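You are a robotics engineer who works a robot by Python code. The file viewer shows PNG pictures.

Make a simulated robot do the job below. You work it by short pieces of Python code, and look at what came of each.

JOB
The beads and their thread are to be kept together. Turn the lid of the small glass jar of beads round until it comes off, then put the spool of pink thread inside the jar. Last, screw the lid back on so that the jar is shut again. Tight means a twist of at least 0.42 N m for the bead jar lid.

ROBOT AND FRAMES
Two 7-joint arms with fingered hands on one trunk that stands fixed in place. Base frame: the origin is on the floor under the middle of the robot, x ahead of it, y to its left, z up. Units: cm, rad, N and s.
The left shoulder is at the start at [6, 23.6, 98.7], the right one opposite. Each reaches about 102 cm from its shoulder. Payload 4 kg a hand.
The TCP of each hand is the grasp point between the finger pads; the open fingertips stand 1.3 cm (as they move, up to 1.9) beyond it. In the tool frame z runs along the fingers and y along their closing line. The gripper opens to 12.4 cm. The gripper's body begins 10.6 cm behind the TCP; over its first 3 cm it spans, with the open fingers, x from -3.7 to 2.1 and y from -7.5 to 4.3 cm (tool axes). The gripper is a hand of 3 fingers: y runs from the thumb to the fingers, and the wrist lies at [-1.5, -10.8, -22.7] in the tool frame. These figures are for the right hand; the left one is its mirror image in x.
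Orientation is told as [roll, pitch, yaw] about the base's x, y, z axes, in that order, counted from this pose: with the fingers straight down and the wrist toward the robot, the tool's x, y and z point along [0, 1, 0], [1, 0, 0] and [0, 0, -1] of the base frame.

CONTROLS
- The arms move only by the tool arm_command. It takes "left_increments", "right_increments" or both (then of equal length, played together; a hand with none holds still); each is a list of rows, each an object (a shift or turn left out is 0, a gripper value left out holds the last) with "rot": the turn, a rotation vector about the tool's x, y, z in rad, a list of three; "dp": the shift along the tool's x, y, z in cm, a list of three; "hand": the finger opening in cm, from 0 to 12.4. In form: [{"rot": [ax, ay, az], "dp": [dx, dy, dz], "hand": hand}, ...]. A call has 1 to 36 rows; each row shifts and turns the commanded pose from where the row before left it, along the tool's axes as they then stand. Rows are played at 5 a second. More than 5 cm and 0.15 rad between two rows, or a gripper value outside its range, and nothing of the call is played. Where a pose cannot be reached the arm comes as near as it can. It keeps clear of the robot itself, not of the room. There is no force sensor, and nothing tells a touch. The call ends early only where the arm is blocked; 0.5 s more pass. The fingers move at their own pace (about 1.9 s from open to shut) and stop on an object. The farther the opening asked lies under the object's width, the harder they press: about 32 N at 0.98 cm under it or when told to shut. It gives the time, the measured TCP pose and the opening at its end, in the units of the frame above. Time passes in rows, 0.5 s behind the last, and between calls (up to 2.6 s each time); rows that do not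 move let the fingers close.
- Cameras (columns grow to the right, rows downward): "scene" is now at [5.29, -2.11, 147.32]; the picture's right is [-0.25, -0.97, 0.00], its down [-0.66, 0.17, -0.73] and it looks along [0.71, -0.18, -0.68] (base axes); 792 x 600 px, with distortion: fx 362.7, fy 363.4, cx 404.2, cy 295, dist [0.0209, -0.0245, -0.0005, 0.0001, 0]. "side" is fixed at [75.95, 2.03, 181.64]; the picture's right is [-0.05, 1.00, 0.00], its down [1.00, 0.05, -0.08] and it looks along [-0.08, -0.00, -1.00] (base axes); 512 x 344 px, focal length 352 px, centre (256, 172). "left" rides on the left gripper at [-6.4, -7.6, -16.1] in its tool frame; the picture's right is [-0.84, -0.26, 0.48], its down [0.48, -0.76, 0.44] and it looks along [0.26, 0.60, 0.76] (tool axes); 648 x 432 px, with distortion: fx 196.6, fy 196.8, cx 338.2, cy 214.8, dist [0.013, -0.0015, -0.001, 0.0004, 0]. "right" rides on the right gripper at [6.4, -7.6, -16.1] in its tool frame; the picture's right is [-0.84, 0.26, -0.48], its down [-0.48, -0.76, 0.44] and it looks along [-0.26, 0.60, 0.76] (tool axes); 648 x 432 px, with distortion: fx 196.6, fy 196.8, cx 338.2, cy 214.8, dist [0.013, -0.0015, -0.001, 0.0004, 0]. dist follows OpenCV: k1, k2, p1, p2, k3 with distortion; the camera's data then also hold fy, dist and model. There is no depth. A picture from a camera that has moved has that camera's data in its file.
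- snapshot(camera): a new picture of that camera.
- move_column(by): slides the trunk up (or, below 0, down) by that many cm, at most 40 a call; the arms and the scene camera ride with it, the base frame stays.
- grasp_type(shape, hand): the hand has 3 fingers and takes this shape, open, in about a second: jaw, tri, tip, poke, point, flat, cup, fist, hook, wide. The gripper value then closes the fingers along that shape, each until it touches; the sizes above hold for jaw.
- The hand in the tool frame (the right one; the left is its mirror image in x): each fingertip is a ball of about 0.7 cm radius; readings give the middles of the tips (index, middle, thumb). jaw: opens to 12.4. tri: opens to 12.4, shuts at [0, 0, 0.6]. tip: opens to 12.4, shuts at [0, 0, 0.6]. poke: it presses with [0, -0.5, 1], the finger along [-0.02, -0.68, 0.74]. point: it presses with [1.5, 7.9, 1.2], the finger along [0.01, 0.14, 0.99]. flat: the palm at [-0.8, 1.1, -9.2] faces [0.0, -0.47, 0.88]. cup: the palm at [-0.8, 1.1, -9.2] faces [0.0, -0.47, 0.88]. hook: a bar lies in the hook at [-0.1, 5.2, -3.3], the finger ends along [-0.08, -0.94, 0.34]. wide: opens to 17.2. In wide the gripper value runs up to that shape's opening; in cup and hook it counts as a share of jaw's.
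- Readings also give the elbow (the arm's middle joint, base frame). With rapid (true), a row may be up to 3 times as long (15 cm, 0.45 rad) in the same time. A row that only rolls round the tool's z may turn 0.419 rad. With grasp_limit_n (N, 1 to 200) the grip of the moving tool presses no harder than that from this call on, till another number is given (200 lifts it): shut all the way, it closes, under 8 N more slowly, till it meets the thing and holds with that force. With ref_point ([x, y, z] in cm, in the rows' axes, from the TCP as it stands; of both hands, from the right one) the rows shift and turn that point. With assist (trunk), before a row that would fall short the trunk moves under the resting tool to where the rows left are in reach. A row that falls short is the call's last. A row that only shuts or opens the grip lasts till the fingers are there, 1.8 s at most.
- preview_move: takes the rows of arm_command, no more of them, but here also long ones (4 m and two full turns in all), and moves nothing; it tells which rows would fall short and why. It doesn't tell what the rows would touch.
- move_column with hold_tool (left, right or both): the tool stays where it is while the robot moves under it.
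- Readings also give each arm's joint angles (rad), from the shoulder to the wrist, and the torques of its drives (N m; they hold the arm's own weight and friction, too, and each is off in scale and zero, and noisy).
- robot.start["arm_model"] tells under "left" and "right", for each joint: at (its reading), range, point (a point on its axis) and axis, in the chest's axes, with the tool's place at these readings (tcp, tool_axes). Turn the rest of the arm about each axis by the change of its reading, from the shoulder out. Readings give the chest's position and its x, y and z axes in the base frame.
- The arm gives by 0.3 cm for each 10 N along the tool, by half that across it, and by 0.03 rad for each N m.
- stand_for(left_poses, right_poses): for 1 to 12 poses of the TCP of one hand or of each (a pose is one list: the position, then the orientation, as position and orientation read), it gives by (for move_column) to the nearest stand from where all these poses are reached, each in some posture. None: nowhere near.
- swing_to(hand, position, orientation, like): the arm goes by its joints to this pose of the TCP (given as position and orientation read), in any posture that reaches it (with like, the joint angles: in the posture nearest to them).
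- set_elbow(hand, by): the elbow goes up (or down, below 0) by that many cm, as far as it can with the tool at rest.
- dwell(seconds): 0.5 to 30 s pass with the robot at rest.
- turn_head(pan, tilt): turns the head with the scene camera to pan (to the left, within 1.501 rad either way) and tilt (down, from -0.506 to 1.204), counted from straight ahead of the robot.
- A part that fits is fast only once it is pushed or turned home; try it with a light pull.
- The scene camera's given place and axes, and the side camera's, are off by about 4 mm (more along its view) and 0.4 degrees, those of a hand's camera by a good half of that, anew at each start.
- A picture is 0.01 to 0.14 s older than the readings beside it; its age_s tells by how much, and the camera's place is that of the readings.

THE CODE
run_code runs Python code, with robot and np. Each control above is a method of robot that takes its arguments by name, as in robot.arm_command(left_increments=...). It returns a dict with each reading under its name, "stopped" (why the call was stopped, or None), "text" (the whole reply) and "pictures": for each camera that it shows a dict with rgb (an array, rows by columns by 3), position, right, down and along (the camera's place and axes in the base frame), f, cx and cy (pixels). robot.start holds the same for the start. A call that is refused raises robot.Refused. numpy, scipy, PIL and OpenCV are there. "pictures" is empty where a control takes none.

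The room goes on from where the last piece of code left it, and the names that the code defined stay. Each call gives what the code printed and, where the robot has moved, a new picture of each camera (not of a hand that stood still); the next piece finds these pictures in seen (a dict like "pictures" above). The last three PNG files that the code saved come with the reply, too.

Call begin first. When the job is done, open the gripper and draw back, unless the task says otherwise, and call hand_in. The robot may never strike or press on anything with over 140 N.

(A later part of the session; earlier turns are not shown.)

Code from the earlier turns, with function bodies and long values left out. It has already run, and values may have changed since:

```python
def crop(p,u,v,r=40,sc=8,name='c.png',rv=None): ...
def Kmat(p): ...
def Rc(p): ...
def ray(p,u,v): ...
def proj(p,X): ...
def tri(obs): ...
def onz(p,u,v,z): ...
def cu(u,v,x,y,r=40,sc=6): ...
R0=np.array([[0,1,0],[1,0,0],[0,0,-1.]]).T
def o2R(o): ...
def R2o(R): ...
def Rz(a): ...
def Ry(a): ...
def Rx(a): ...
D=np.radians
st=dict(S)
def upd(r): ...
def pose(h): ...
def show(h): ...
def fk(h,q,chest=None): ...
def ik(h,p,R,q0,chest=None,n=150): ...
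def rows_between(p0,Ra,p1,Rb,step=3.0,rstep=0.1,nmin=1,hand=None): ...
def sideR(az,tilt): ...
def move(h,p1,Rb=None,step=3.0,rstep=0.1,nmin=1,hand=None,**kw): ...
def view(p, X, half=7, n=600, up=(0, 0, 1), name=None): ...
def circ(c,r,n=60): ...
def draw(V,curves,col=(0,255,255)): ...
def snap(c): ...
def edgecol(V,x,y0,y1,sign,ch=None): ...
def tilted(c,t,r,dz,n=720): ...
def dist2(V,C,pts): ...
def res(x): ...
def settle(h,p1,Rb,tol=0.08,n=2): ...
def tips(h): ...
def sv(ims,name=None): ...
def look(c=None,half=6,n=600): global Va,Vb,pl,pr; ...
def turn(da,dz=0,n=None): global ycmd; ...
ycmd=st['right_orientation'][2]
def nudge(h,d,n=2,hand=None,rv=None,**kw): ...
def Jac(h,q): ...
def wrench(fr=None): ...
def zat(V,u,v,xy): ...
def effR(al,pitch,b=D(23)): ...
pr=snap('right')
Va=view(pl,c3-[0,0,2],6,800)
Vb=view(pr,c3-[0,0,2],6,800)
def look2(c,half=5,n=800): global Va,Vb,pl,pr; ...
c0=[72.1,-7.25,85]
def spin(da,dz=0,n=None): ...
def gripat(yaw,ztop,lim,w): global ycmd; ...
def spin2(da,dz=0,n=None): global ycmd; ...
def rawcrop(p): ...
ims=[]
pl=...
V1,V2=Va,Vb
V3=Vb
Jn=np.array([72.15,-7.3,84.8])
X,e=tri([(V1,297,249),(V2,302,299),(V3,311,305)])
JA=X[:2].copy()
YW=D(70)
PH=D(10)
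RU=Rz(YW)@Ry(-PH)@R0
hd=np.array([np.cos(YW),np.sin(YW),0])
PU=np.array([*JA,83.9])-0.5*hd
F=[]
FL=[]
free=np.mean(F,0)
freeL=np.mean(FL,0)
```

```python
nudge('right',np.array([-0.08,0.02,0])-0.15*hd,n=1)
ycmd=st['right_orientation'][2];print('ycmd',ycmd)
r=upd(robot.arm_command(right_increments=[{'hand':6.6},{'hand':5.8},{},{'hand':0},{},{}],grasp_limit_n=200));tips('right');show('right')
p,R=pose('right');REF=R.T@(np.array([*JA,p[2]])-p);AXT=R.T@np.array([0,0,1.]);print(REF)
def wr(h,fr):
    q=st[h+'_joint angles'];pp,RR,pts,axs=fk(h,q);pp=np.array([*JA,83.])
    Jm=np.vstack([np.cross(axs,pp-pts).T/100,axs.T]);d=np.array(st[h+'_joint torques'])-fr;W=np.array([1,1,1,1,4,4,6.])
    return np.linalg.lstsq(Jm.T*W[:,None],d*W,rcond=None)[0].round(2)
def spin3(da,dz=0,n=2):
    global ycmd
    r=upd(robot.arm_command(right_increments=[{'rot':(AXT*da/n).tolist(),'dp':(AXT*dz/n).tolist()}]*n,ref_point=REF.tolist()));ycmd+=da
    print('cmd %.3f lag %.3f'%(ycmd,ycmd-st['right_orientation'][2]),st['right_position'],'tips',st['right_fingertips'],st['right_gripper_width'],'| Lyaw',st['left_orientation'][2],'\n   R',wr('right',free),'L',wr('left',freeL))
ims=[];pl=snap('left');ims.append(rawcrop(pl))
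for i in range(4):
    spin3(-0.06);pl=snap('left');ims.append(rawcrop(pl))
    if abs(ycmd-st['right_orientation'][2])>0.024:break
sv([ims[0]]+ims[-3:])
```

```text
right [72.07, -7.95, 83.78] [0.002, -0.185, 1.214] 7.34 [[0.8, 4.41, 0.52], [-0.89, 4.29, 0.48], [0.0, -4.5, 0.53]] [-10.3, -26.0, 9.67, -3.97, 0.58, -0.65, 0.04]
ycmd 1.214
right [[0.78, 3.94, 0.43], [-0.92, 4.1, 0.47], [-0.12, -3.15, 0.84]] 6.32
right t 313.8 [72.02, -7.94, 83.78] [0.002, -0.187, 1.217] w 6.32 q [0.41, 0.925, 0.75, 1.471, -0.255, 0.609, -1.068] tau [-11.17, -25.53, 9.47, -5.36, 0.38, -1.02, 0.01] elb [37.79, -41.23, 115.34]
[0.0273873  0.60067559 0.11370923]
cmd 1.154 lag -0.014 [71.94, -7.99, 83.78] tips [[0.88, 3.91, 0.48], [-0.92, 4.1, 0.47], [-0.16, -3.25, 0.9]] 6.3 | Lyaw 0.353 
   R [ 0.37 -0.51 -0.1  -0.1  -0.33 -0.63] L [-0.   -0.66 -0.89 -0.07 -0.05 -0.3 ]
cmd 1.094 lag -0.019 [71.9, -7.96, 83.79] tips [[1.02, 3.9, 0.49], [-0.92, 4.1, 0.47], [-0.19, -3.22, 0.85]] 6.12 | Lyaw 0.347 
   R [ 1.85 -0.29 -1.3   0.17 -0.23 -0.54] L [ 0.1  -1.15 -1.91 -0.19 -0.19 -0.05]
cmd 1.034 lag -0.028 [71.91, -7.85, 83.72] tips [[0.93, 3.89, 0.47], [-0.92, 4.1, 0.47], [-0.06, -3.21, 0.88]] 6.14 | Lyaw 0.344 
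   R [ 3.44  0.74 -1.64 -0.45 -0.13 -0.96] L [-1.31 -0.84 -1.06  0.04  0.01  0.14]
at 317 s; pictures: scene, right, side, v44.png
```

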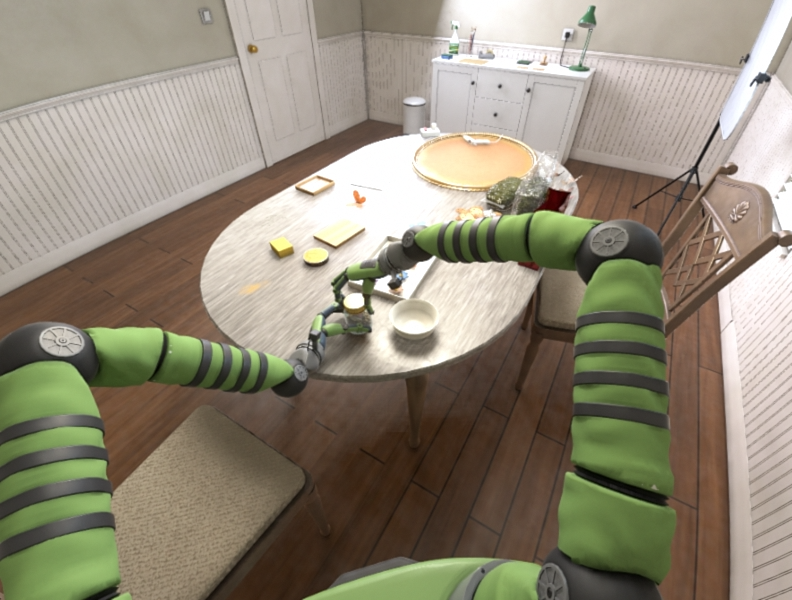

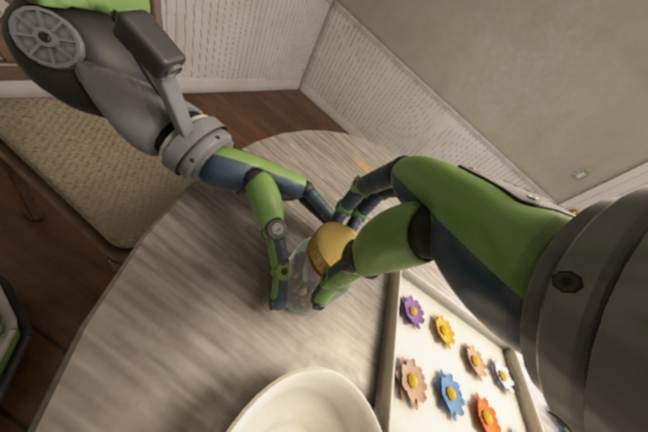

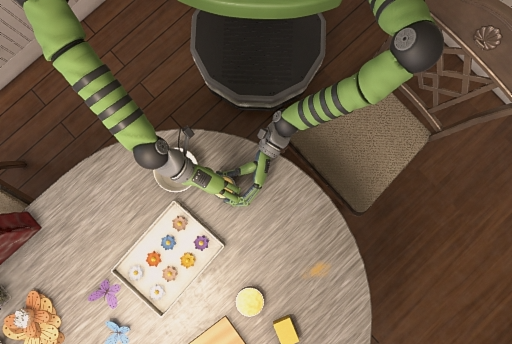

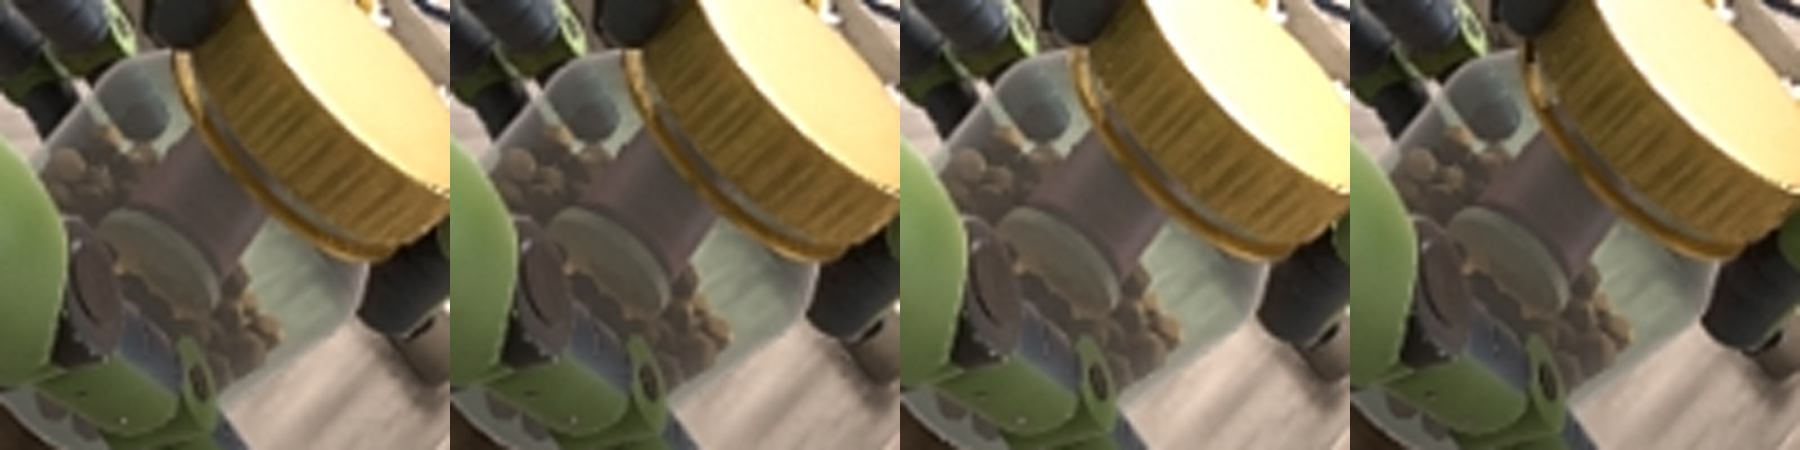

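```python
look(c=[72.1,-7.25,84],half=5,n=750);ps=snap('scene');sv([Va,view(pr,[71,-9,83],5,750)]);show('left');tips('left')
```

```text
left t 316.7 [71.35, -7.5, 78.89] [-1.247, -0.019, 0.344] w 8.59 q [0.188, 1.094, 0.436, 1.892, -0.272, -0.841, 0.684] tau [-9.41, -20.17, 7.86, -1.01, -0.95, 0.0, -0.34] elb [42.46, 33.84, 110.73]
left [[-0.9, 4.68, 0.68], [0.85, 4.67, 0.56], [0.06, -3.4, 0.89]] 8.59
at 320 s; pictures: v45.png
```

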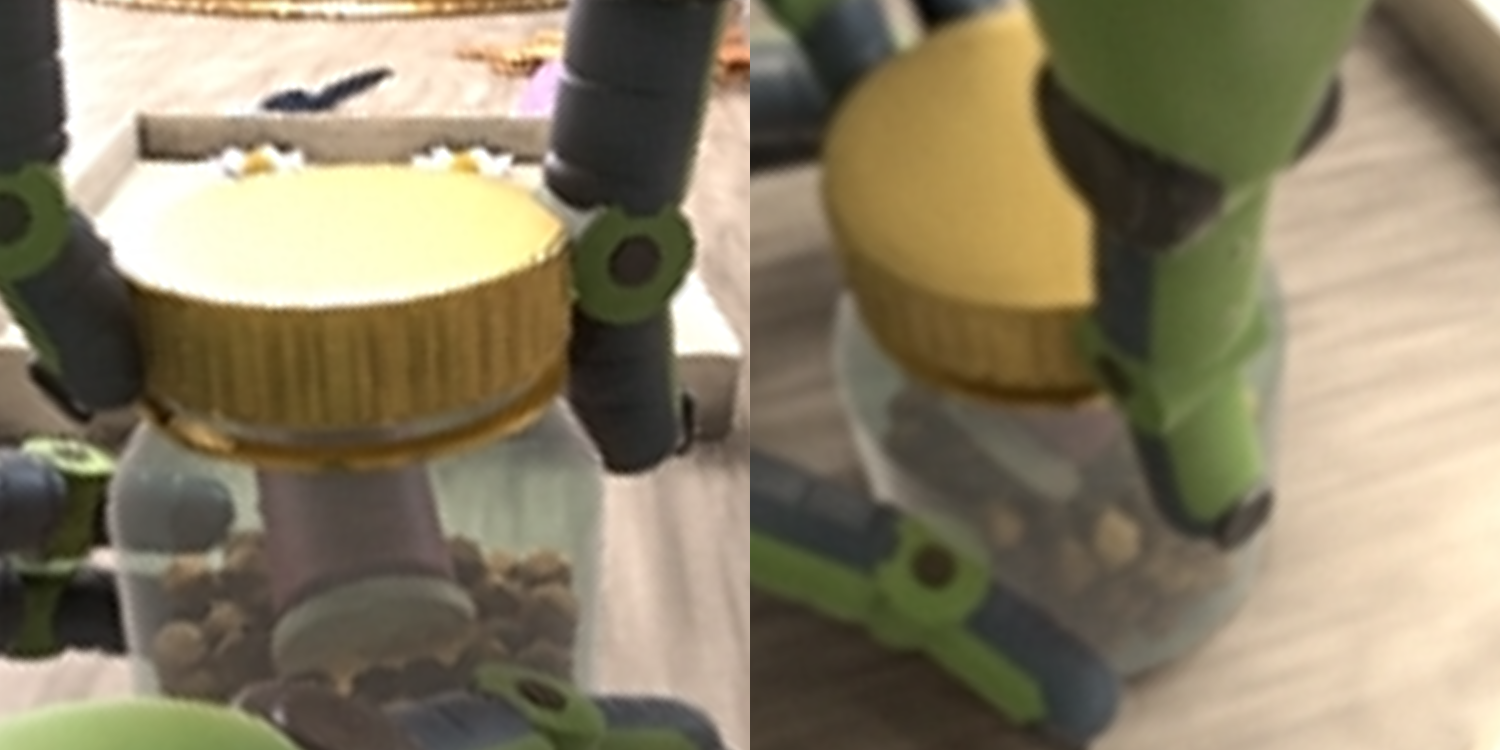

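```python
r=upd(robot.arm_command(right_increments=[{'hand':8.8},{}],grasp_limit_n=200));show('right')
nudge('right',[0,0,4.5],n=4)
r=move('right',[72.1,-7.3,89],Rz(D(65))@R0,rstep=0.13,hand=11)
r=upd(robot.arm_command(left_increments=[{'hand':9.0},{},{}]));tips('left');show('left')
look(c=c0,half=6,n=600);V0=Va
r=upd(robot.arm_command(left_increments=[{'hand':8.2},{'hand':7.5},{'hand':6.5},{},{}],grasp_limit_n=10));tips('left')
r=upd(robot.arm_command(left_increments=[{'hand':0.0},{},{},{}],grasp_limit_n=200));tips('left');show('left')
look(c=c0,half=6,n=600);V1,V3=Va,Vb
Jn=np.array([72.2,-7.35,84.8]);sv([draw(V,[circ(Jn,2.93)]) for V in (V0,V1,V3)])
```

```text
right t 324.2 [71.91, -7.82, 83.71] [0.001, -0.182, 1.037] w 9.03 q [0.361, 0.841, 0.651, 1.576, -0.246, 0.421, -0.902] tau [-10.21, -25.32, 7.93, -5.02, 0.19, -0.66, 0.13] elb [36.58, -40.4, 118.47]
right [72.13, -7.95, 88.27] [0.001, -0.182, 1.037] 8.92 [[0.81, 5.07, 0.52], [-0.89, 5.09, 0.5], [0.04, -5.24, 0.38]] [-9.77, -24.75, 8.2, -5.81, 0.3, -0.57, 0.06]
right err [-0.04 -0.03 -0.06] [-0.005 -0.004  0.002]
left [[-0.75, 5.22, 0.53], [0.9, 5.26, 0.47], [-0.01, -5.38, 0.34]] 9.03
left t 327.7 [71.14, -7.49, 78.88] [-1.246, -0.024, 0.357] w 9.03 q [0.18, 1.098, 0.431, 1.895, -0.253, -0.862, 0.674] tau [-8.17, -22.54, 7.72, -2.92, -0.71, -0.84, -0.14] elb [43.12, 33.32, 111.36]
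left [[-0.79, 4.45, 0.45], [0.85, 4.4, 0.52], [-0.01, -4.3, 0.6]] 7.47
left [[-0.79, 4.45, 0.45], [0.85, 4.4, 0.52], [0.01, -3.8, 0.76]] 8.31
left t 331.2 [71.18, -7.56, 78.82] [-1.246, -0.026, 0.357] w 8.31 q [0.18, 1.096, 0.431, 1.897, -0.253, -0.864, 0.672] tau [-7.87, -22.17, 7.27, -3.39, -0.57, -0.76, -0.18] elb [43.12, 33.32, 111.36]
at 331 s; pictures: scene, right, left, side, v46.png
```

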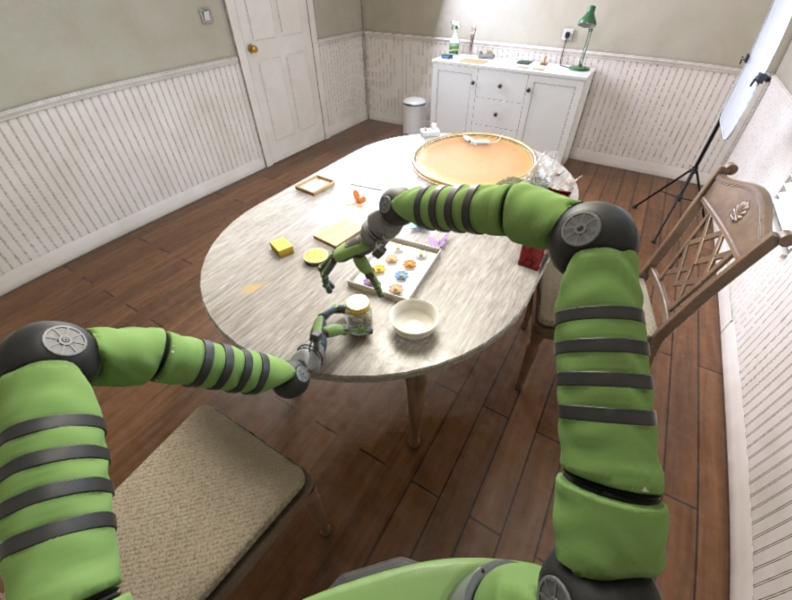

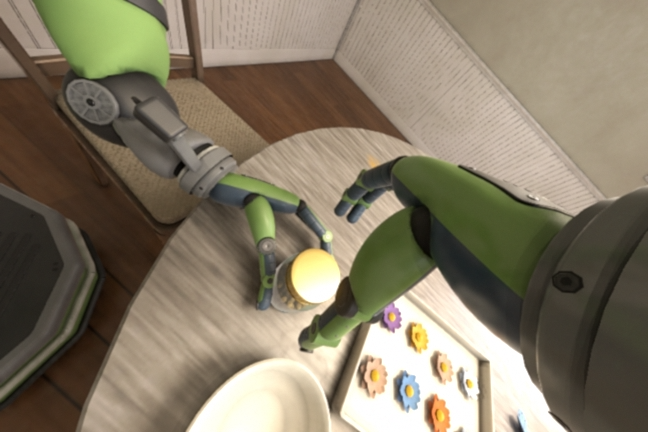

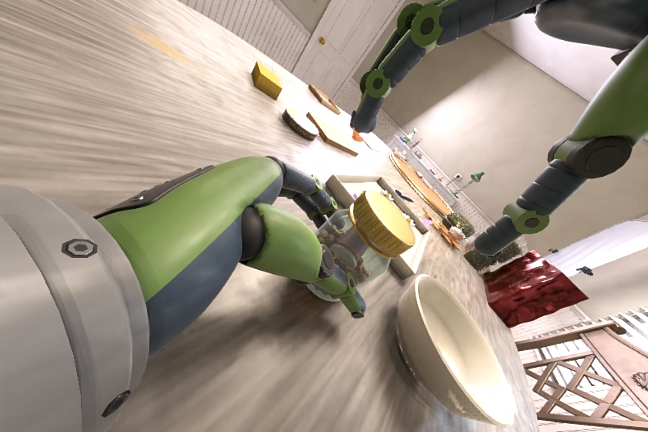

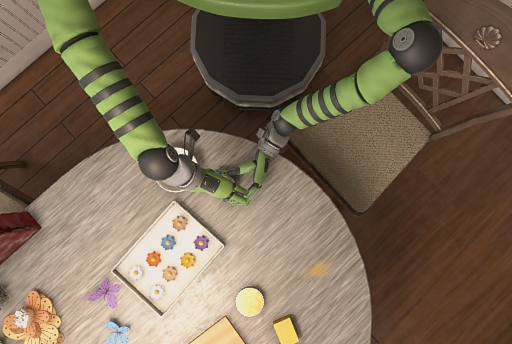

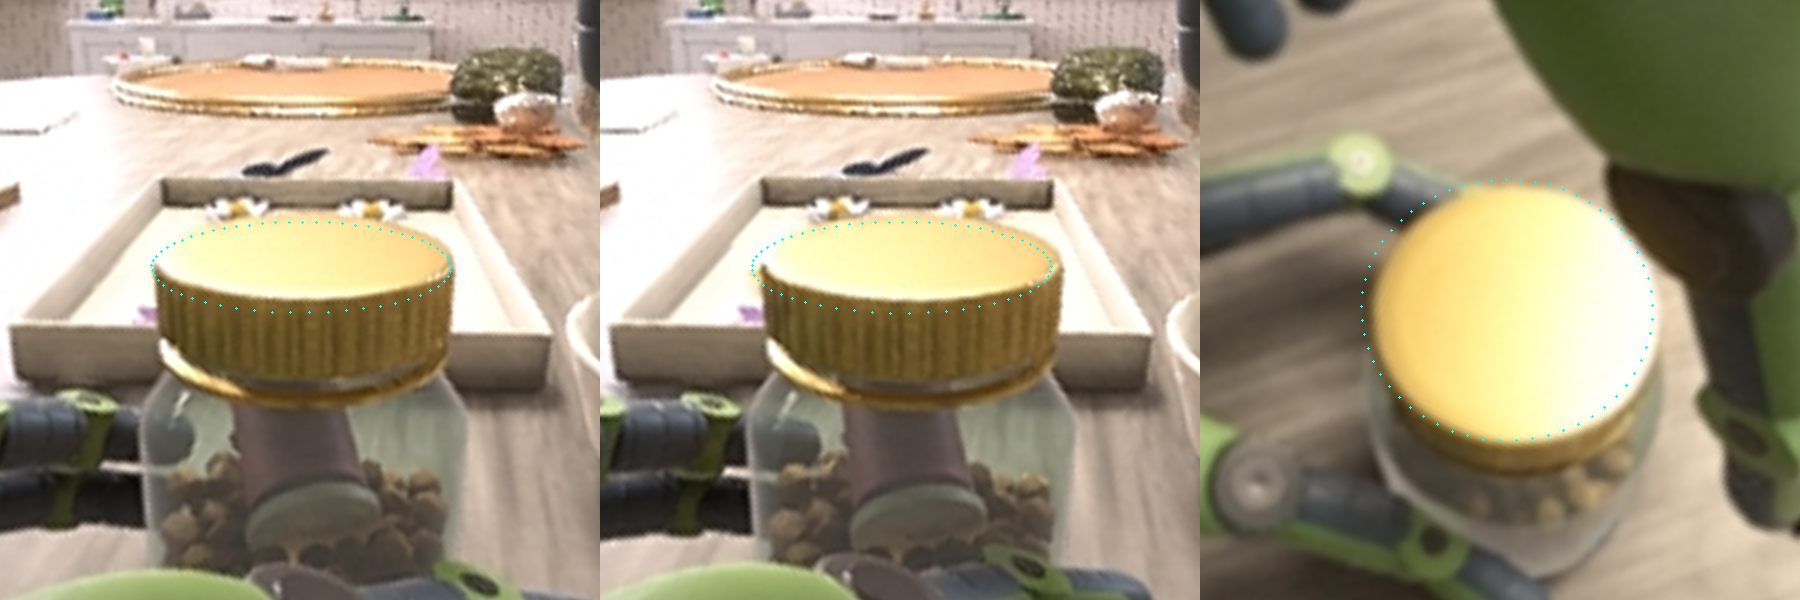

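```python
X,e=tri([(V1,312,260),(V3,316,315)]);print(X,e)
JA=X[:2].copy();YW=D(75);RU=Rz(YW)@R0;hd=np.array([np.cos(YW),np.sin(YW),0])
PU=np.array([*JA,84.55])-0.2*hd
move('right',PU+[0,0,2.5],RU,step=1.5,hand=8.5,nmin=4)
move('right',PU,RU,step=0.8);settle('right',PU,RU,tol=0.12,n=1)
r=upd(robot.arm_command(right_increments=[{'hand':7.0},{}]));tips('right')
F=[];FL=[];Y=[]
for i in range(3):
    upd(robot.dwell(seconds=0.5));F.append(st['right_joint torques']);FL.append(st['left_joint torques'])
free=np.mean(F,0);freeL=np.mean(FL,0);show('right');show('left');ycmd=st['right_orientation'][2]
r=upd(robot.arm_command(right_increments=[{'hand':5.5},{},{}]));tips('right')
r=upd(robot.arm_command(right_increments=[{'hand':0},{},{}]));tips('right');show('right')
p,R=pose('right');REF=np.array([0,0.2,0]);AXT=np.array([0,0,-1.])
look(c=[72.1,-7.25,84],half=5,n=550);ims=[Va];r0=rawcrop(pl)
for i in range(3):
    spin3(-0.06)
look(c=[72.1,-7.25,84],half=5,n=550);sv(ims+[Va,Vb])
```

```text
[72.08034851 -7.59217554 84.75490049] [0.05, 0.05]
right err [-0.07  0.09  0.05] [0.006 0.003 0.001]
right err [-0.07  0.04  0.06] [-0.006  0.001  0.004]
right err [ 0.   -0.05  0.  ] [0.005 0.001 0.004]
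right [[0.76, 4.1, 0.53], [-0.87, 4.17, 0.46], [0.05, -4.33, 0.62]] 6.93
right t 340.6 [72.03, -7.86, 84.57] [0.0, -0.003, 1.313] w 6.97 q [0.243, 0.911, 0.621, 1.344, -0.305, 0.805, -1.028] tau [-10.26, -26.0, 7.84, -5.31, 0.41, -0.5, 0.03] elb [38.76, -36.57, 117.03]
left t 340.6 [71.21, -7.55, 78.82] [-1.246, -0.026, 0.357] w 8.32 q [0.18, 1.096, 0.431, 1.897, -0.253, -0.862, 0.672] tau [-8.26, -21.59, 7.43, -2.62, -0.69, -0.6, -0.17] elb [43.12, 33.32, 111.36]
right [[0.78, 3.59, 0.49], [-0.89, 3.64, 0.47], [-0.01, -3.93, 0.57]] 5.96
right [[0.78, 3.59, 0.49], [-0.94, 3.62, 0.51], [-0.08, -3.69, 0.74]] 5.97
right t 343.5 [72.07, -7.91, 84.58] [0.001, -0.002, 1.312] w 5.97 q [0.241, 0.911, 0.62, 1.342, -0.307, 0.808, -1.026] tau [-11.49, -24.17, 7.94, -4.71, 0.53, -0.75, 0.03] elb [38.53, -36.35, 117.48]
cmd 1.253 lag 0.000 [71.83, -8.03, 84.76] tips [[0.92, 3.44, 0.52], [-0.94, 3.62, 0.51], [-0.2, -3.61, 0.66]] 5.79 | Lyaw 0.356 
   R [ 2.15  3.64 -4.84 -0.04 -0.2  -0.32] L [-0.87 -1.45  0.69 -0.09  0.14 -0.25]
cmd 1.193 lag -0.006 [71.83, -8.0, 84.76] tips [[0.92, 3.44, 0.52], [-0.94, 3.62, 0.51], [-0.13, -3.58, 0.63]] 5.71 | Lyaw 0.351 
   R [ 5.04  1.21 -5.97  0.31 -0.1  -0.36] L [-1.73 -1.61  0.49 -0.11  0.09 -0.09]
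cmd 1.133 lag -0.012 [71.85, -7.71, 84.73] tips [[0.86, 3.34, 0.47], [-0.94, 3.62, 0.51], [0.11, -3.51, 0.76]] 5.87 | Lyaw 0.345 
   R [ 6.47  1.43 -6.6  -0.17  0.04 -0.67] L [-2.92 -1.56  0.11 -0.19  0.02  0.1 ]
at 347 s; pictures: scene, right, side, v47.png
```

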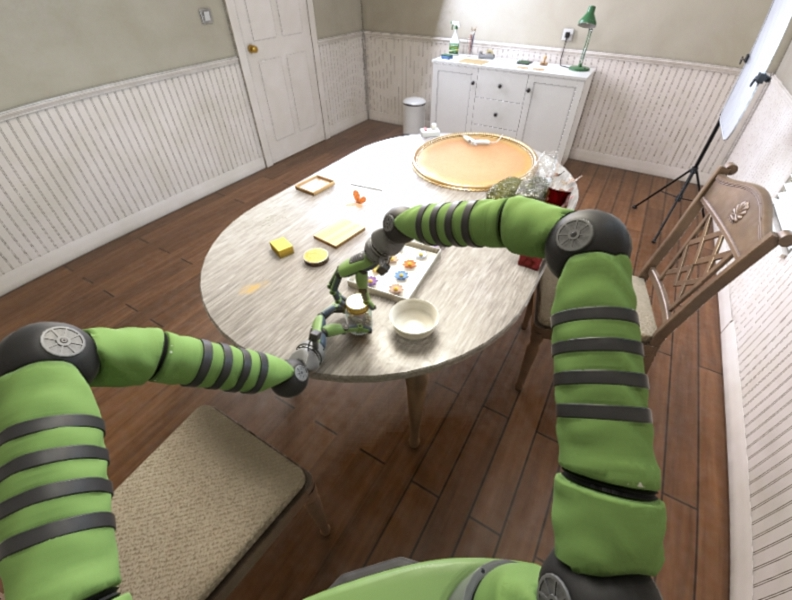

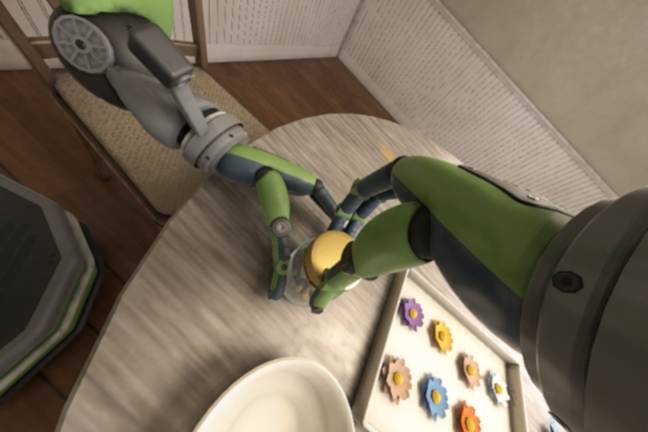

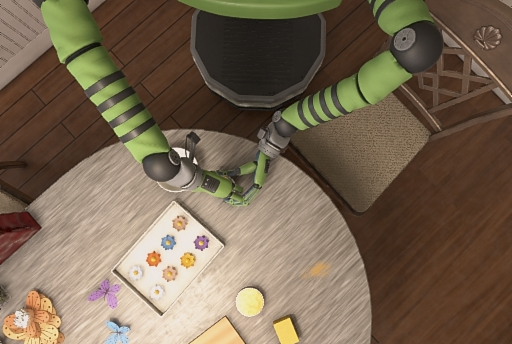

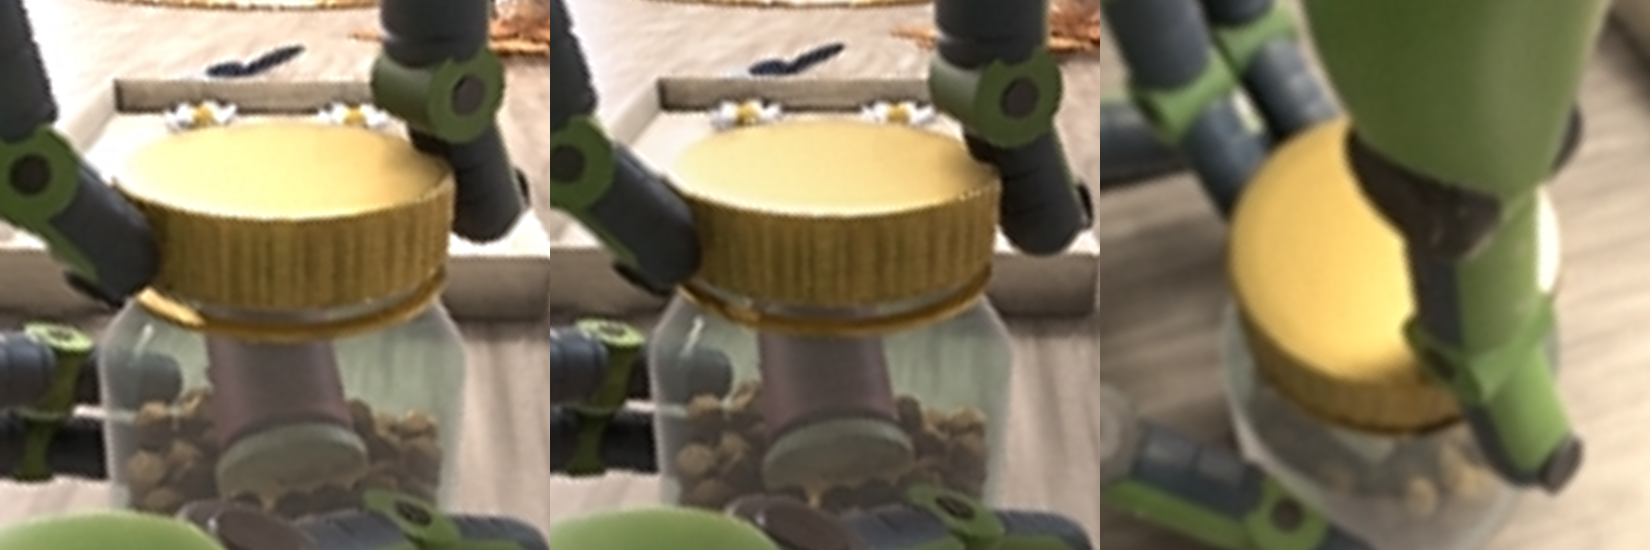

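```python
ims=[]
for i in range(4):
    spin3(-0.06);look(c=[72.1,-7.25,84],half=5,n=450);ims.append(Va)
    if abs(ycmd-st['right_orientation'][2])>0.024 and st['left_orientation'][2]<0.338:break
sv(ims);tips('left')
```

```text
cmd 1.073 lag -0.016 [71.77, -7.79, 84.85] tips [[0.79, 3.32, 0.54], [-0.8, 3.64, 0.46], [0.05, -3.6, 0.7]] 5.52 | Lyaw 0.344 
   R [ 6.6   1.82 -6.95 -0.2  -0.14 -0.88] L [-4.76 -0.53  1.1   0.07  0.24  0.32]
cmd 1.013 lag -0.014 [71.73, -7.64, 84.81] tips [[0.79, 3.32, 0.54], [-0.8, 3.64, 0.46], [0.05, -3.6, 0.7]] 5.54 | Lyaw 0.339 
   R [ 9.13  1.83 -7.69 -0.42  0.2  -0.84] L [-4.82  0.33  0.75  0.12  0.33  0.24]
cmd 0.953 lag -0.010 [71.71, -7.56, 84.79] tips [[0.67, 3.23, 0.44], [-0.88, 3.63, 0.58], [0.52, -3.41, 0.82]] 5.49 | Lyaw 0.342 
   R [10.82 -0.33 -9.22 -0.09  0.28 -0.49] L [-6.37  0.36  0.23  0.21  0.13  0.85]
cmd 0.893 lag -0.006 [71.63, -7.59, 84.99] tips [[0.81, 3.16, 0.5], [-0.88, 3.63, 0.58], [0.08, -3.38, 0.74]] 5.16 | Lyaw 0.345 
   R [ 18.12   0.08 -10.8   -0.48   1.5   -0.12] L [-6.02  1.87  0.07  0.38  0.41  0.3 ]
left [[-0.85, 4.64, 0.59], [0.88, 4.59, 0.6], [0.09, -3.45, 0.86]] 7.05
at 354 s; pictures: scene, right, left, side, v48.png
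```

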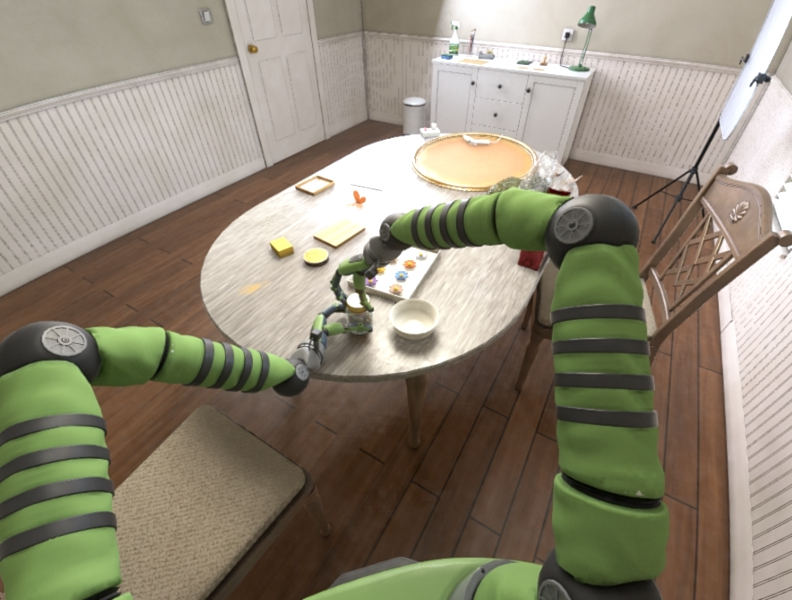

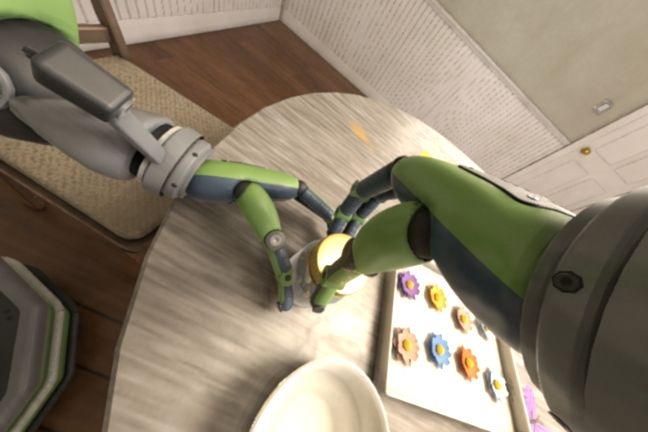

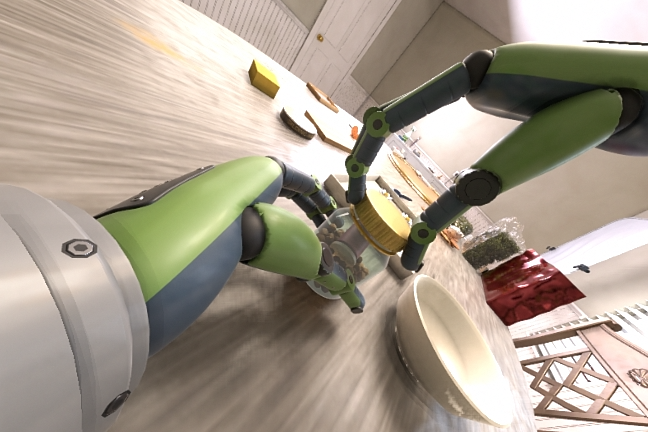

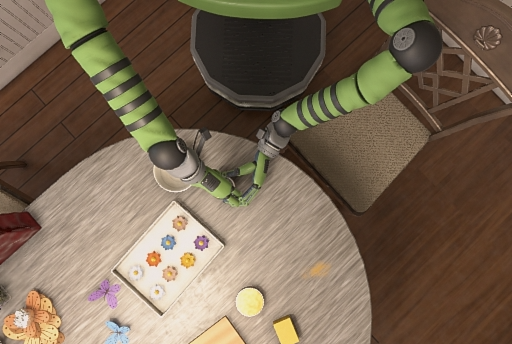

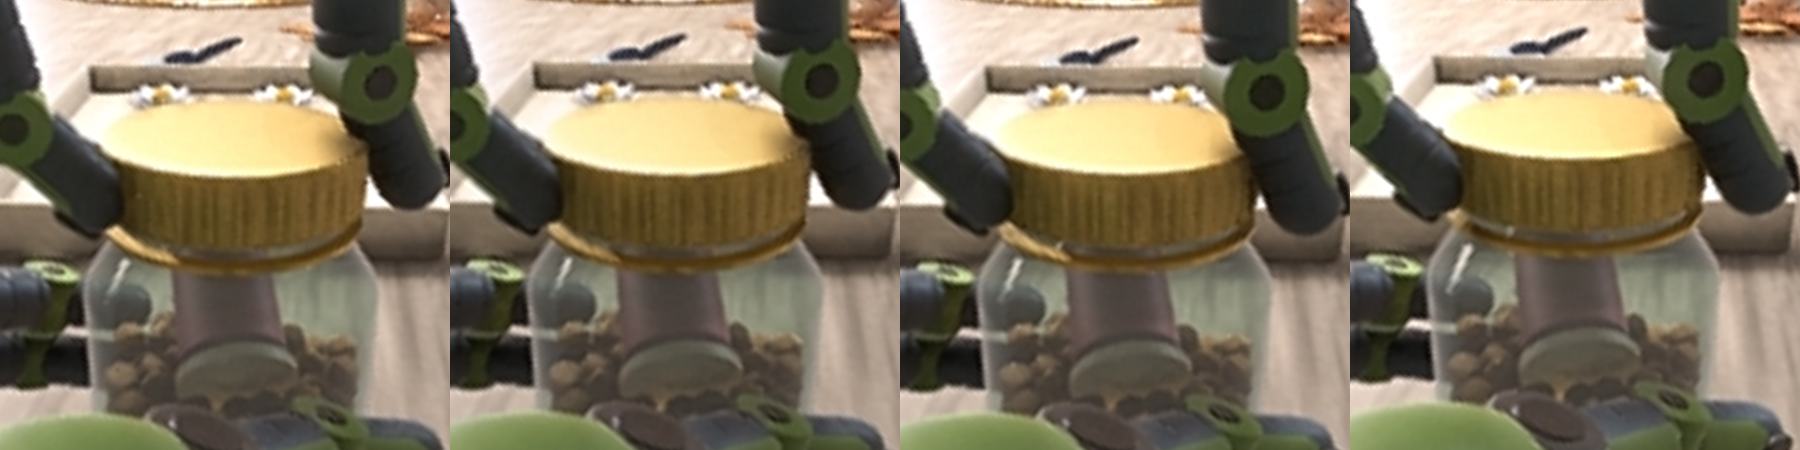

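```python
r=upd(robot.arm_command(right_increments=[{'hand':8.8},{}],grasp_limit_n=200));show('right');show('left')
nudge('right',[0,0,4.5],n=4)
r=move('right',[72.1,-7.3,89],Rz(D(65))@R0,rstep=0.13,hand=11)
r=upd(robot.arm_command(left_increments=[{'hand':9.0},{},{}]));tips('left');show('left')
look(c=c0,half=6,n=600);V0=Va
r=upd(robot.arm_command(left_increments=[{'hand':8.2},{'hand':7.5},{'hand':6.5},{},{}],grasp_limit_n=10));tips('left')
r=upd(robot.arm_command(left_increments=[{'hand':0.0},{},{},{}],grasp_limit_n=200));tips('left');show('left')
look(c=c0,half=6,n=600);V1,V3=Va,Vb
Jn=np.array([72.1,-7.55,84.8]);sv([draw(V,[circ(Jn,2.93)]) for V in (V0,V1,V3)])
```

```text
right t 358.4 [72.07, -7.86, 84.56] [0.002, -0.005, 0.889] w 8.83 q [0.108, 0.771, 0.387, 1.527, -0.314, 0.476, -0.59] tau [-9.67, -24.75, 6.5, -6.23, 0.08, -0.76, 0.03] elb [36.29, -34.05, 122.28]
left t 358.4 [71.25, -7.59, 78.9] [-1.248, -0.025, 0.355] w 7.07 q [0.18, 1.098, 0.431, 1.895, -0.257, -0.864, 0.672] tau [-7.24, -21.43, 6.52, -2.15, -0.37, -0.5, -0.17] elb [42.73, 33.66, 111.21]
right [71.89, -7.71, 88.98] [0.002, -0.005, 0.889] 8.82 [[0.79, 5.22, 0.49], [-0.78, 5.14, 0.5], [0.02, -5.23, 0.4]] [-9.95, -24.84, 6.45, -7.02, 0.17, -0.65, 0.1]
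right err [-0.06 -0.18  0.14] [-0.001 -0.    -0.   ]
left [[-0.74, 5.25, 0.53], [0.89, 5.21, 0.5], [-0.02, -5.39, 0.39]] 9.06
left t 362.0 [71.26, -7.55, 78.71] [-1.246, -0.024, 0.356] w 9.06 q [0.18, 1.1, 0.431, 1.895, -0.255, -0.864, 0.674] tau [-8.1, -22.91, 7.75, -2.97, -0.71, -0.84, -0.13] elb [42.73, 33.66, 111.21]
left [[-0.76, 4.53, 0.51], [0.86, 4.44, 0.54], [0.07, -4.15, 0.76]] 7.39
left [[-0.76, 4.53, 0.51], [0.86, 4.44, 0.54], [0.06, -3.41, 0.93]] 8.43
left t 365.8 [71.23, -7.55, 78.75] [-1.246, -0.025, 0.356] w 8.43 q [0.18, 1.098, 0.431, 1.897, -0.255, -0.864, 0.672] tau [-7.66, -22.15, 7.04, -3.45, -0.45, -0.68, -0.18] elb [42.73, 33.66, 111.21]
at 366 s; pictures: scene, right, left, side, v49.png
```

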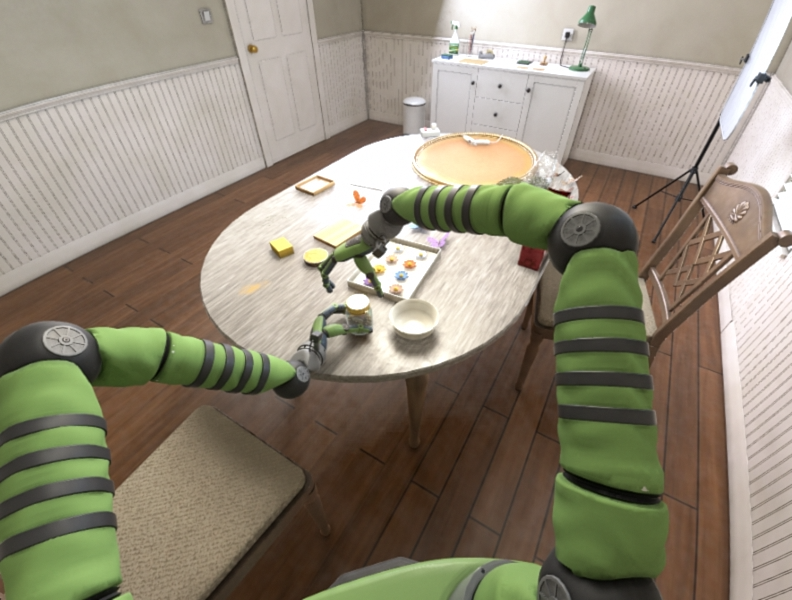

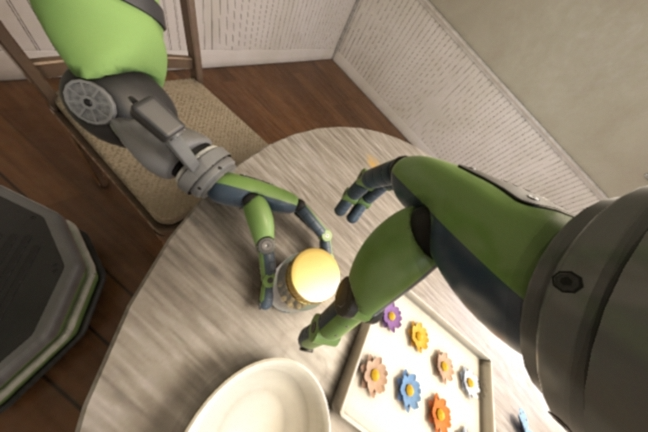

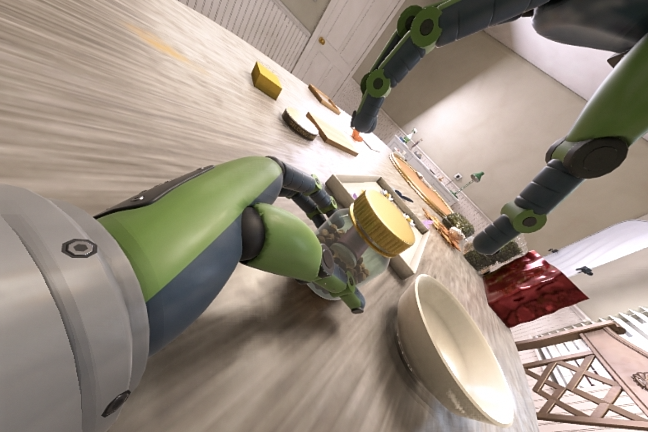

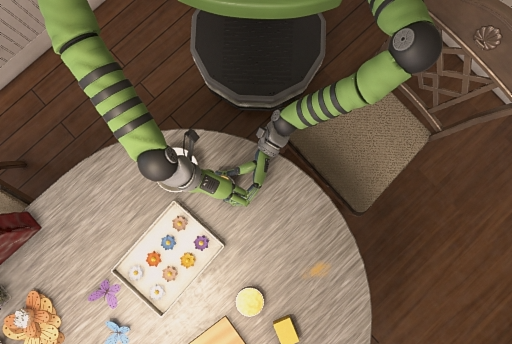

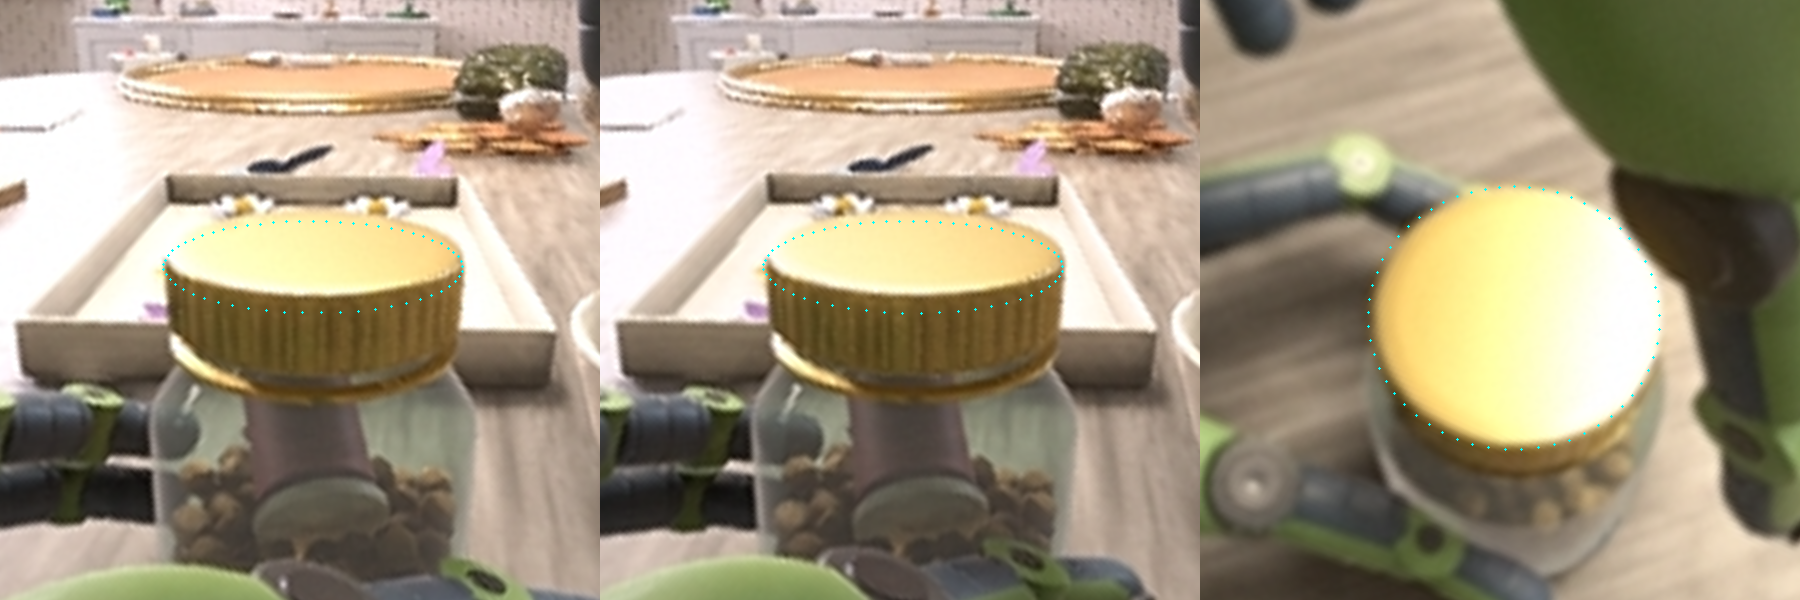

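```python
X,e=tri([(V1,315,256),(V3,318,317)]);print(X,e)
JA=X[:2].copy();YW=D(72);PH=D(9);RU=Rz(YW)@Ry(-PH)@R0;hd=np.array([np.cos(YW),np.sin(YW),0])
PU=np.array([*JA,84.15])-0.5*hd
move('right',PU+[0,0,4],RU,step=1.5,hand=8.8,nmin=4)
move('right',PU,RU,step=0.8);settle('right',PU,RU,tol=0.12,n=1)
r=upd(robot.arm_command(right_increments=[{'hand':7.3},{}]));tips('right')
F=[];FL=[]
for i in range(3):
    upd(robot.dwell(seconds=0.5));F.append(st['right_joint torques']);FL.append(st['left_joint torques'])
free=np.mean(F,0);freeL=np.mean(FL,0);show('right');show('left');ycmd=st['right_orientation'][2]
r=upd(robot.arm_command(right_increments=[{'hand':5.8},{},{}]));tips('right')
r=upd(robot.arm_command(right_increments=[{'hand':0},{},{}]));tips('right');show('right')
p,R=pose('right');REF=R.T@(np.array([*JA,p[2]])-p);AXT=R.T@np.array([0,0,1.]);print(REF)
look(c=[72.1,-7.25,84],half=5,n=600);ims=[Va]
for i in range(2):
    spin3(-0.06)
look(c=[72.1,-7.25,84],half=5,n=600);sv(ims+[Va,Vb])
```

```text
[72.04001411 -7.65094711 84.83191027] [0.07, 0.07]
right err [-0.02  0.09 -0.08] [0.003 0.    0.005]
right err [0.06 0.13 0.1 ] [0.003 0.003 0.001]
right err [ 0.06 -0.07 -0.03] [ 0.    -0.005 -0.007]
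right [[0.68, 4.26, 0.52], [-0.94, 4.27, 0.51], [-0.03, -4.55, 0.51]] 7.29
right t 375.0 [71.94, -8.21, 84.09] [-0.005, -0.159, 1.25] w 7.3 q [0.382, 0.916, 0.721, 1.447, -0.237, 0.653, -1.098] tau [-10.22, -25.72, 8.96, -4.66, 0.45, -0.67, 0.05] elb [37.92, -40.66, 115.56]
left t 375.0 [71.26, -7.53, 78.75] [-1.246, -0.025, 0.356] w 8.43 q [0.18, 1.098, 0.431, 1.895, -0.255, -0.864, 0.672] tau [-7.97, -21.64, 7.13, -2.57, -0.61, -0.53, -0.21] elb [42.73, 33.66, 111.21]
right [[0.81, 3.78, 0.55], [-0.91, 3.88, 0.53], [-0.03, -3.51, 0.84]] 6.24
right [[0.81, 3.78, 0.55], [-0.91, 3.76, 0.49], [-0.03, -3.51, 0.84]] 6.03
right t 377.5 [71.98, -8.3, 84.33] [-0.005, -0.147, 1.252] w 6.03 q [0.372, 0.909, 0.712, 1.443, -0.243, 0.661, -1.087] tau [-10.3, -22.43, 7.62, -3.72, 0.3, -0.71, -0.06] elb [38.04, -40.11, 116.42]
[0.14690173 0.62830892 0.09229914]
cmd 1.190 lag -0.014 [71.69, -8.25, 84.19] tips [[0.74, 3.66, 0.43], [-0.95, 4.0, 0.59], [-0.15, -3.28, 0.82]] 6.08 | Lyaw 0.351 
   R [ 1.09  1.89 -4.59 -0.21 -0.15 -0.43] L [-0.98 -0.24  0.18 -0.04  0.18 -0.29]
cmd 1.130 lag -0.017 [71.78, -8.31, 84.28] tips [[0.9, 3.66, 0.54], [-0.95, 4.0, 0.59], [-0.25, -3.46, 0.76]] 5.96 | Lyaw 0.346 
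   R [ 2.09  1.25 -5.19 -0.33  0.05 -0.61] L [-2.24  0.39  0.18  0.09  0.2   0.11]
at 380 s; pictures: scene, right, side, v50.png
```

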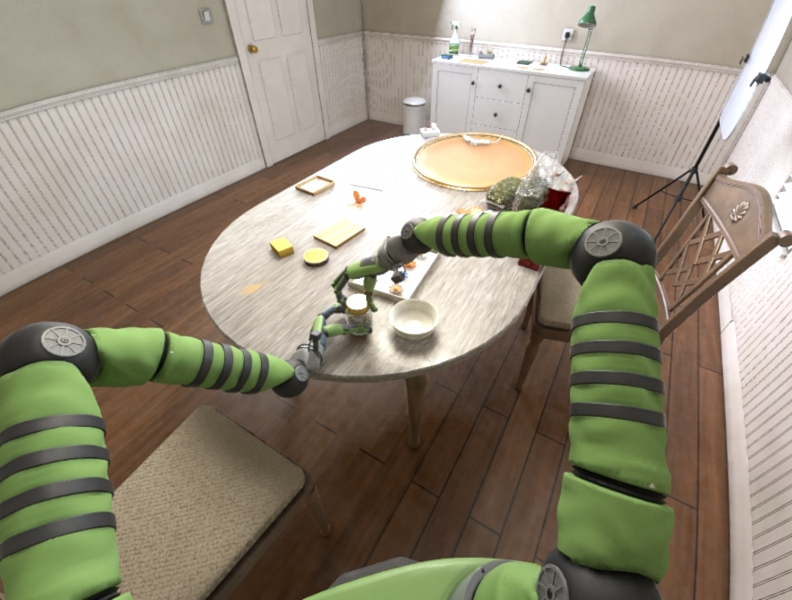

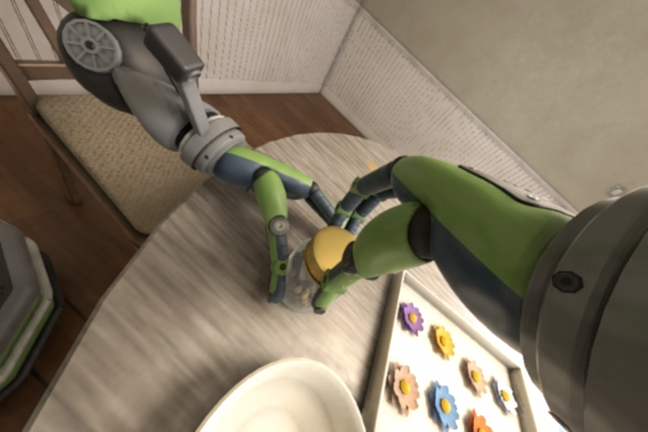

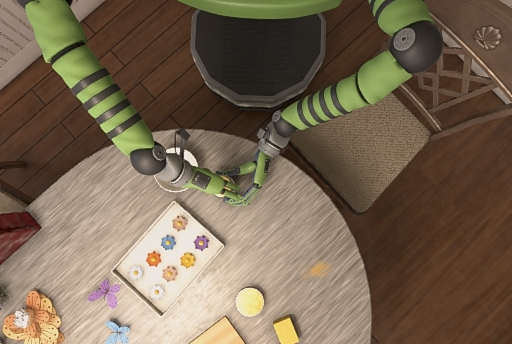

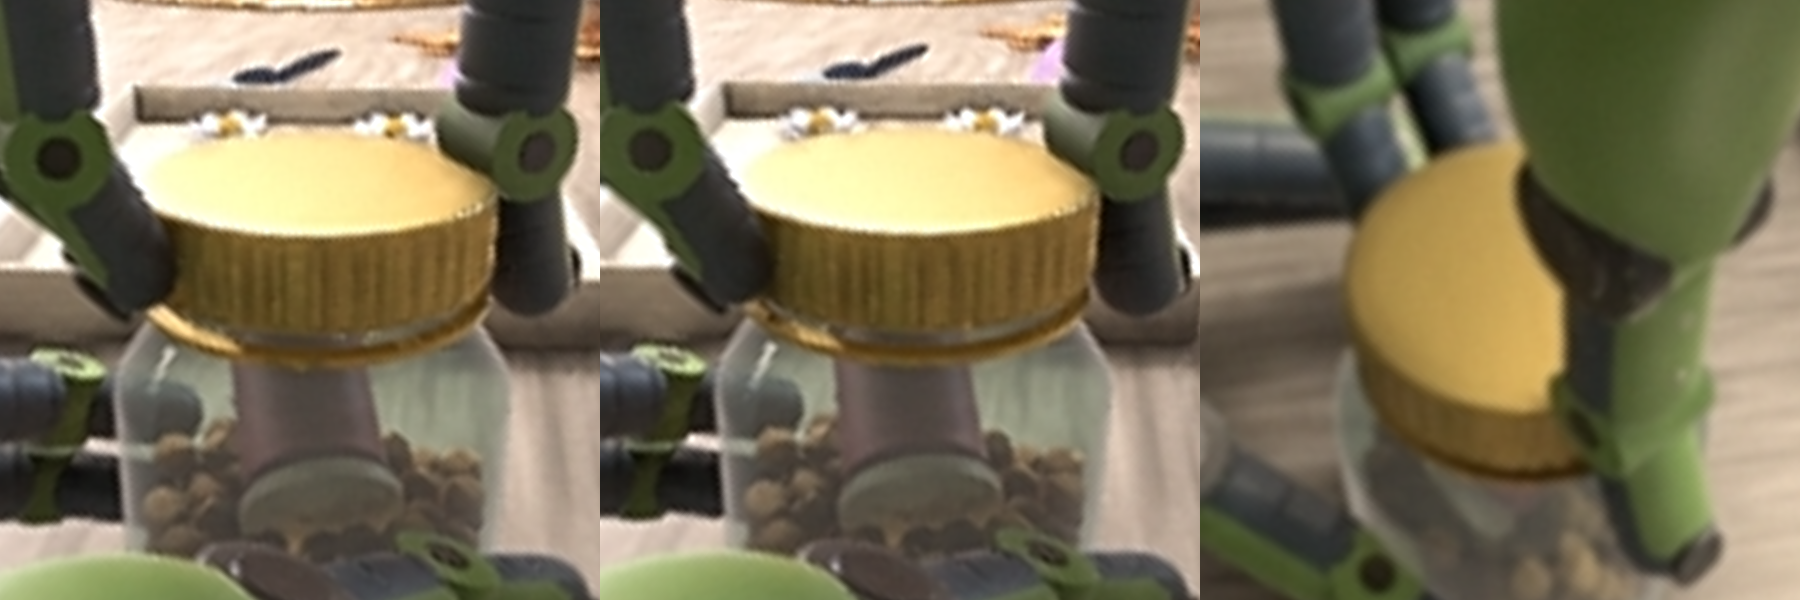

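```python
ims=[]
for i in range(4):
    spin3(-0.06);look(c=[72.1,-7.25,84],half=5,n=450);ims.append(Va)
    w=wr('right',free)
    if (abs(ycmd-st['right_orientation'][2])>0.026 and st['left_orientation'][2]<0.337) or np.hypot(w[0],w[1])>9:break
sv(ims);tips('left')
```

```text
cmd 1.070 lag -0.023 [71.54, -8.15, 84.3] tips [[0.84, 3.55, 0.68], [-0.97, 3.83, 0.62], [-0.2, -3.48, 0.79]] 5.8 | Lyaw 0.34 
   R [ 5.74  0.56 -7.95 -0.19  0.53 -0.28] L [-1.63 -0.59 -1.56 -0.13 -0.04  0.24]
cmd 1.010 lag -0.030 [71.63, -8.05, 84.3] tips [[0.84, 3.52, 0.65], [-0.97, 3.83, 0.62], [-0.19, -3.51, 0.76]] 5.79 | Lyaw 0.338 
   R [ 5.76  1.32 -8.55 -0.22  0.19 -0.71] L [-2.72 -0.12 -1.47 -0.13 -0.02  0.23]
cmd 0.950 lag -0.027 [71.5, -8.0, 84.42] tips [[0.84, 3.52, 0.65], [-0.97, 3.83, 0.62], [-0.12, -3.46, 0.83]] 5.69 | Lyaw 0.334 
   R [ 9.    0.79 -8.79 -0.71  0.56 -0.88] L [-3.31 -0.45 -1.75 -0.06 -0.04  0.54]
left [[-0.85, 4.58, 0.62], [0.92, 4.61, 0.49], [0.21, -3.27, 0.88]] 8.45
at 386 s; pictures: scene, right, side, v51.png
```

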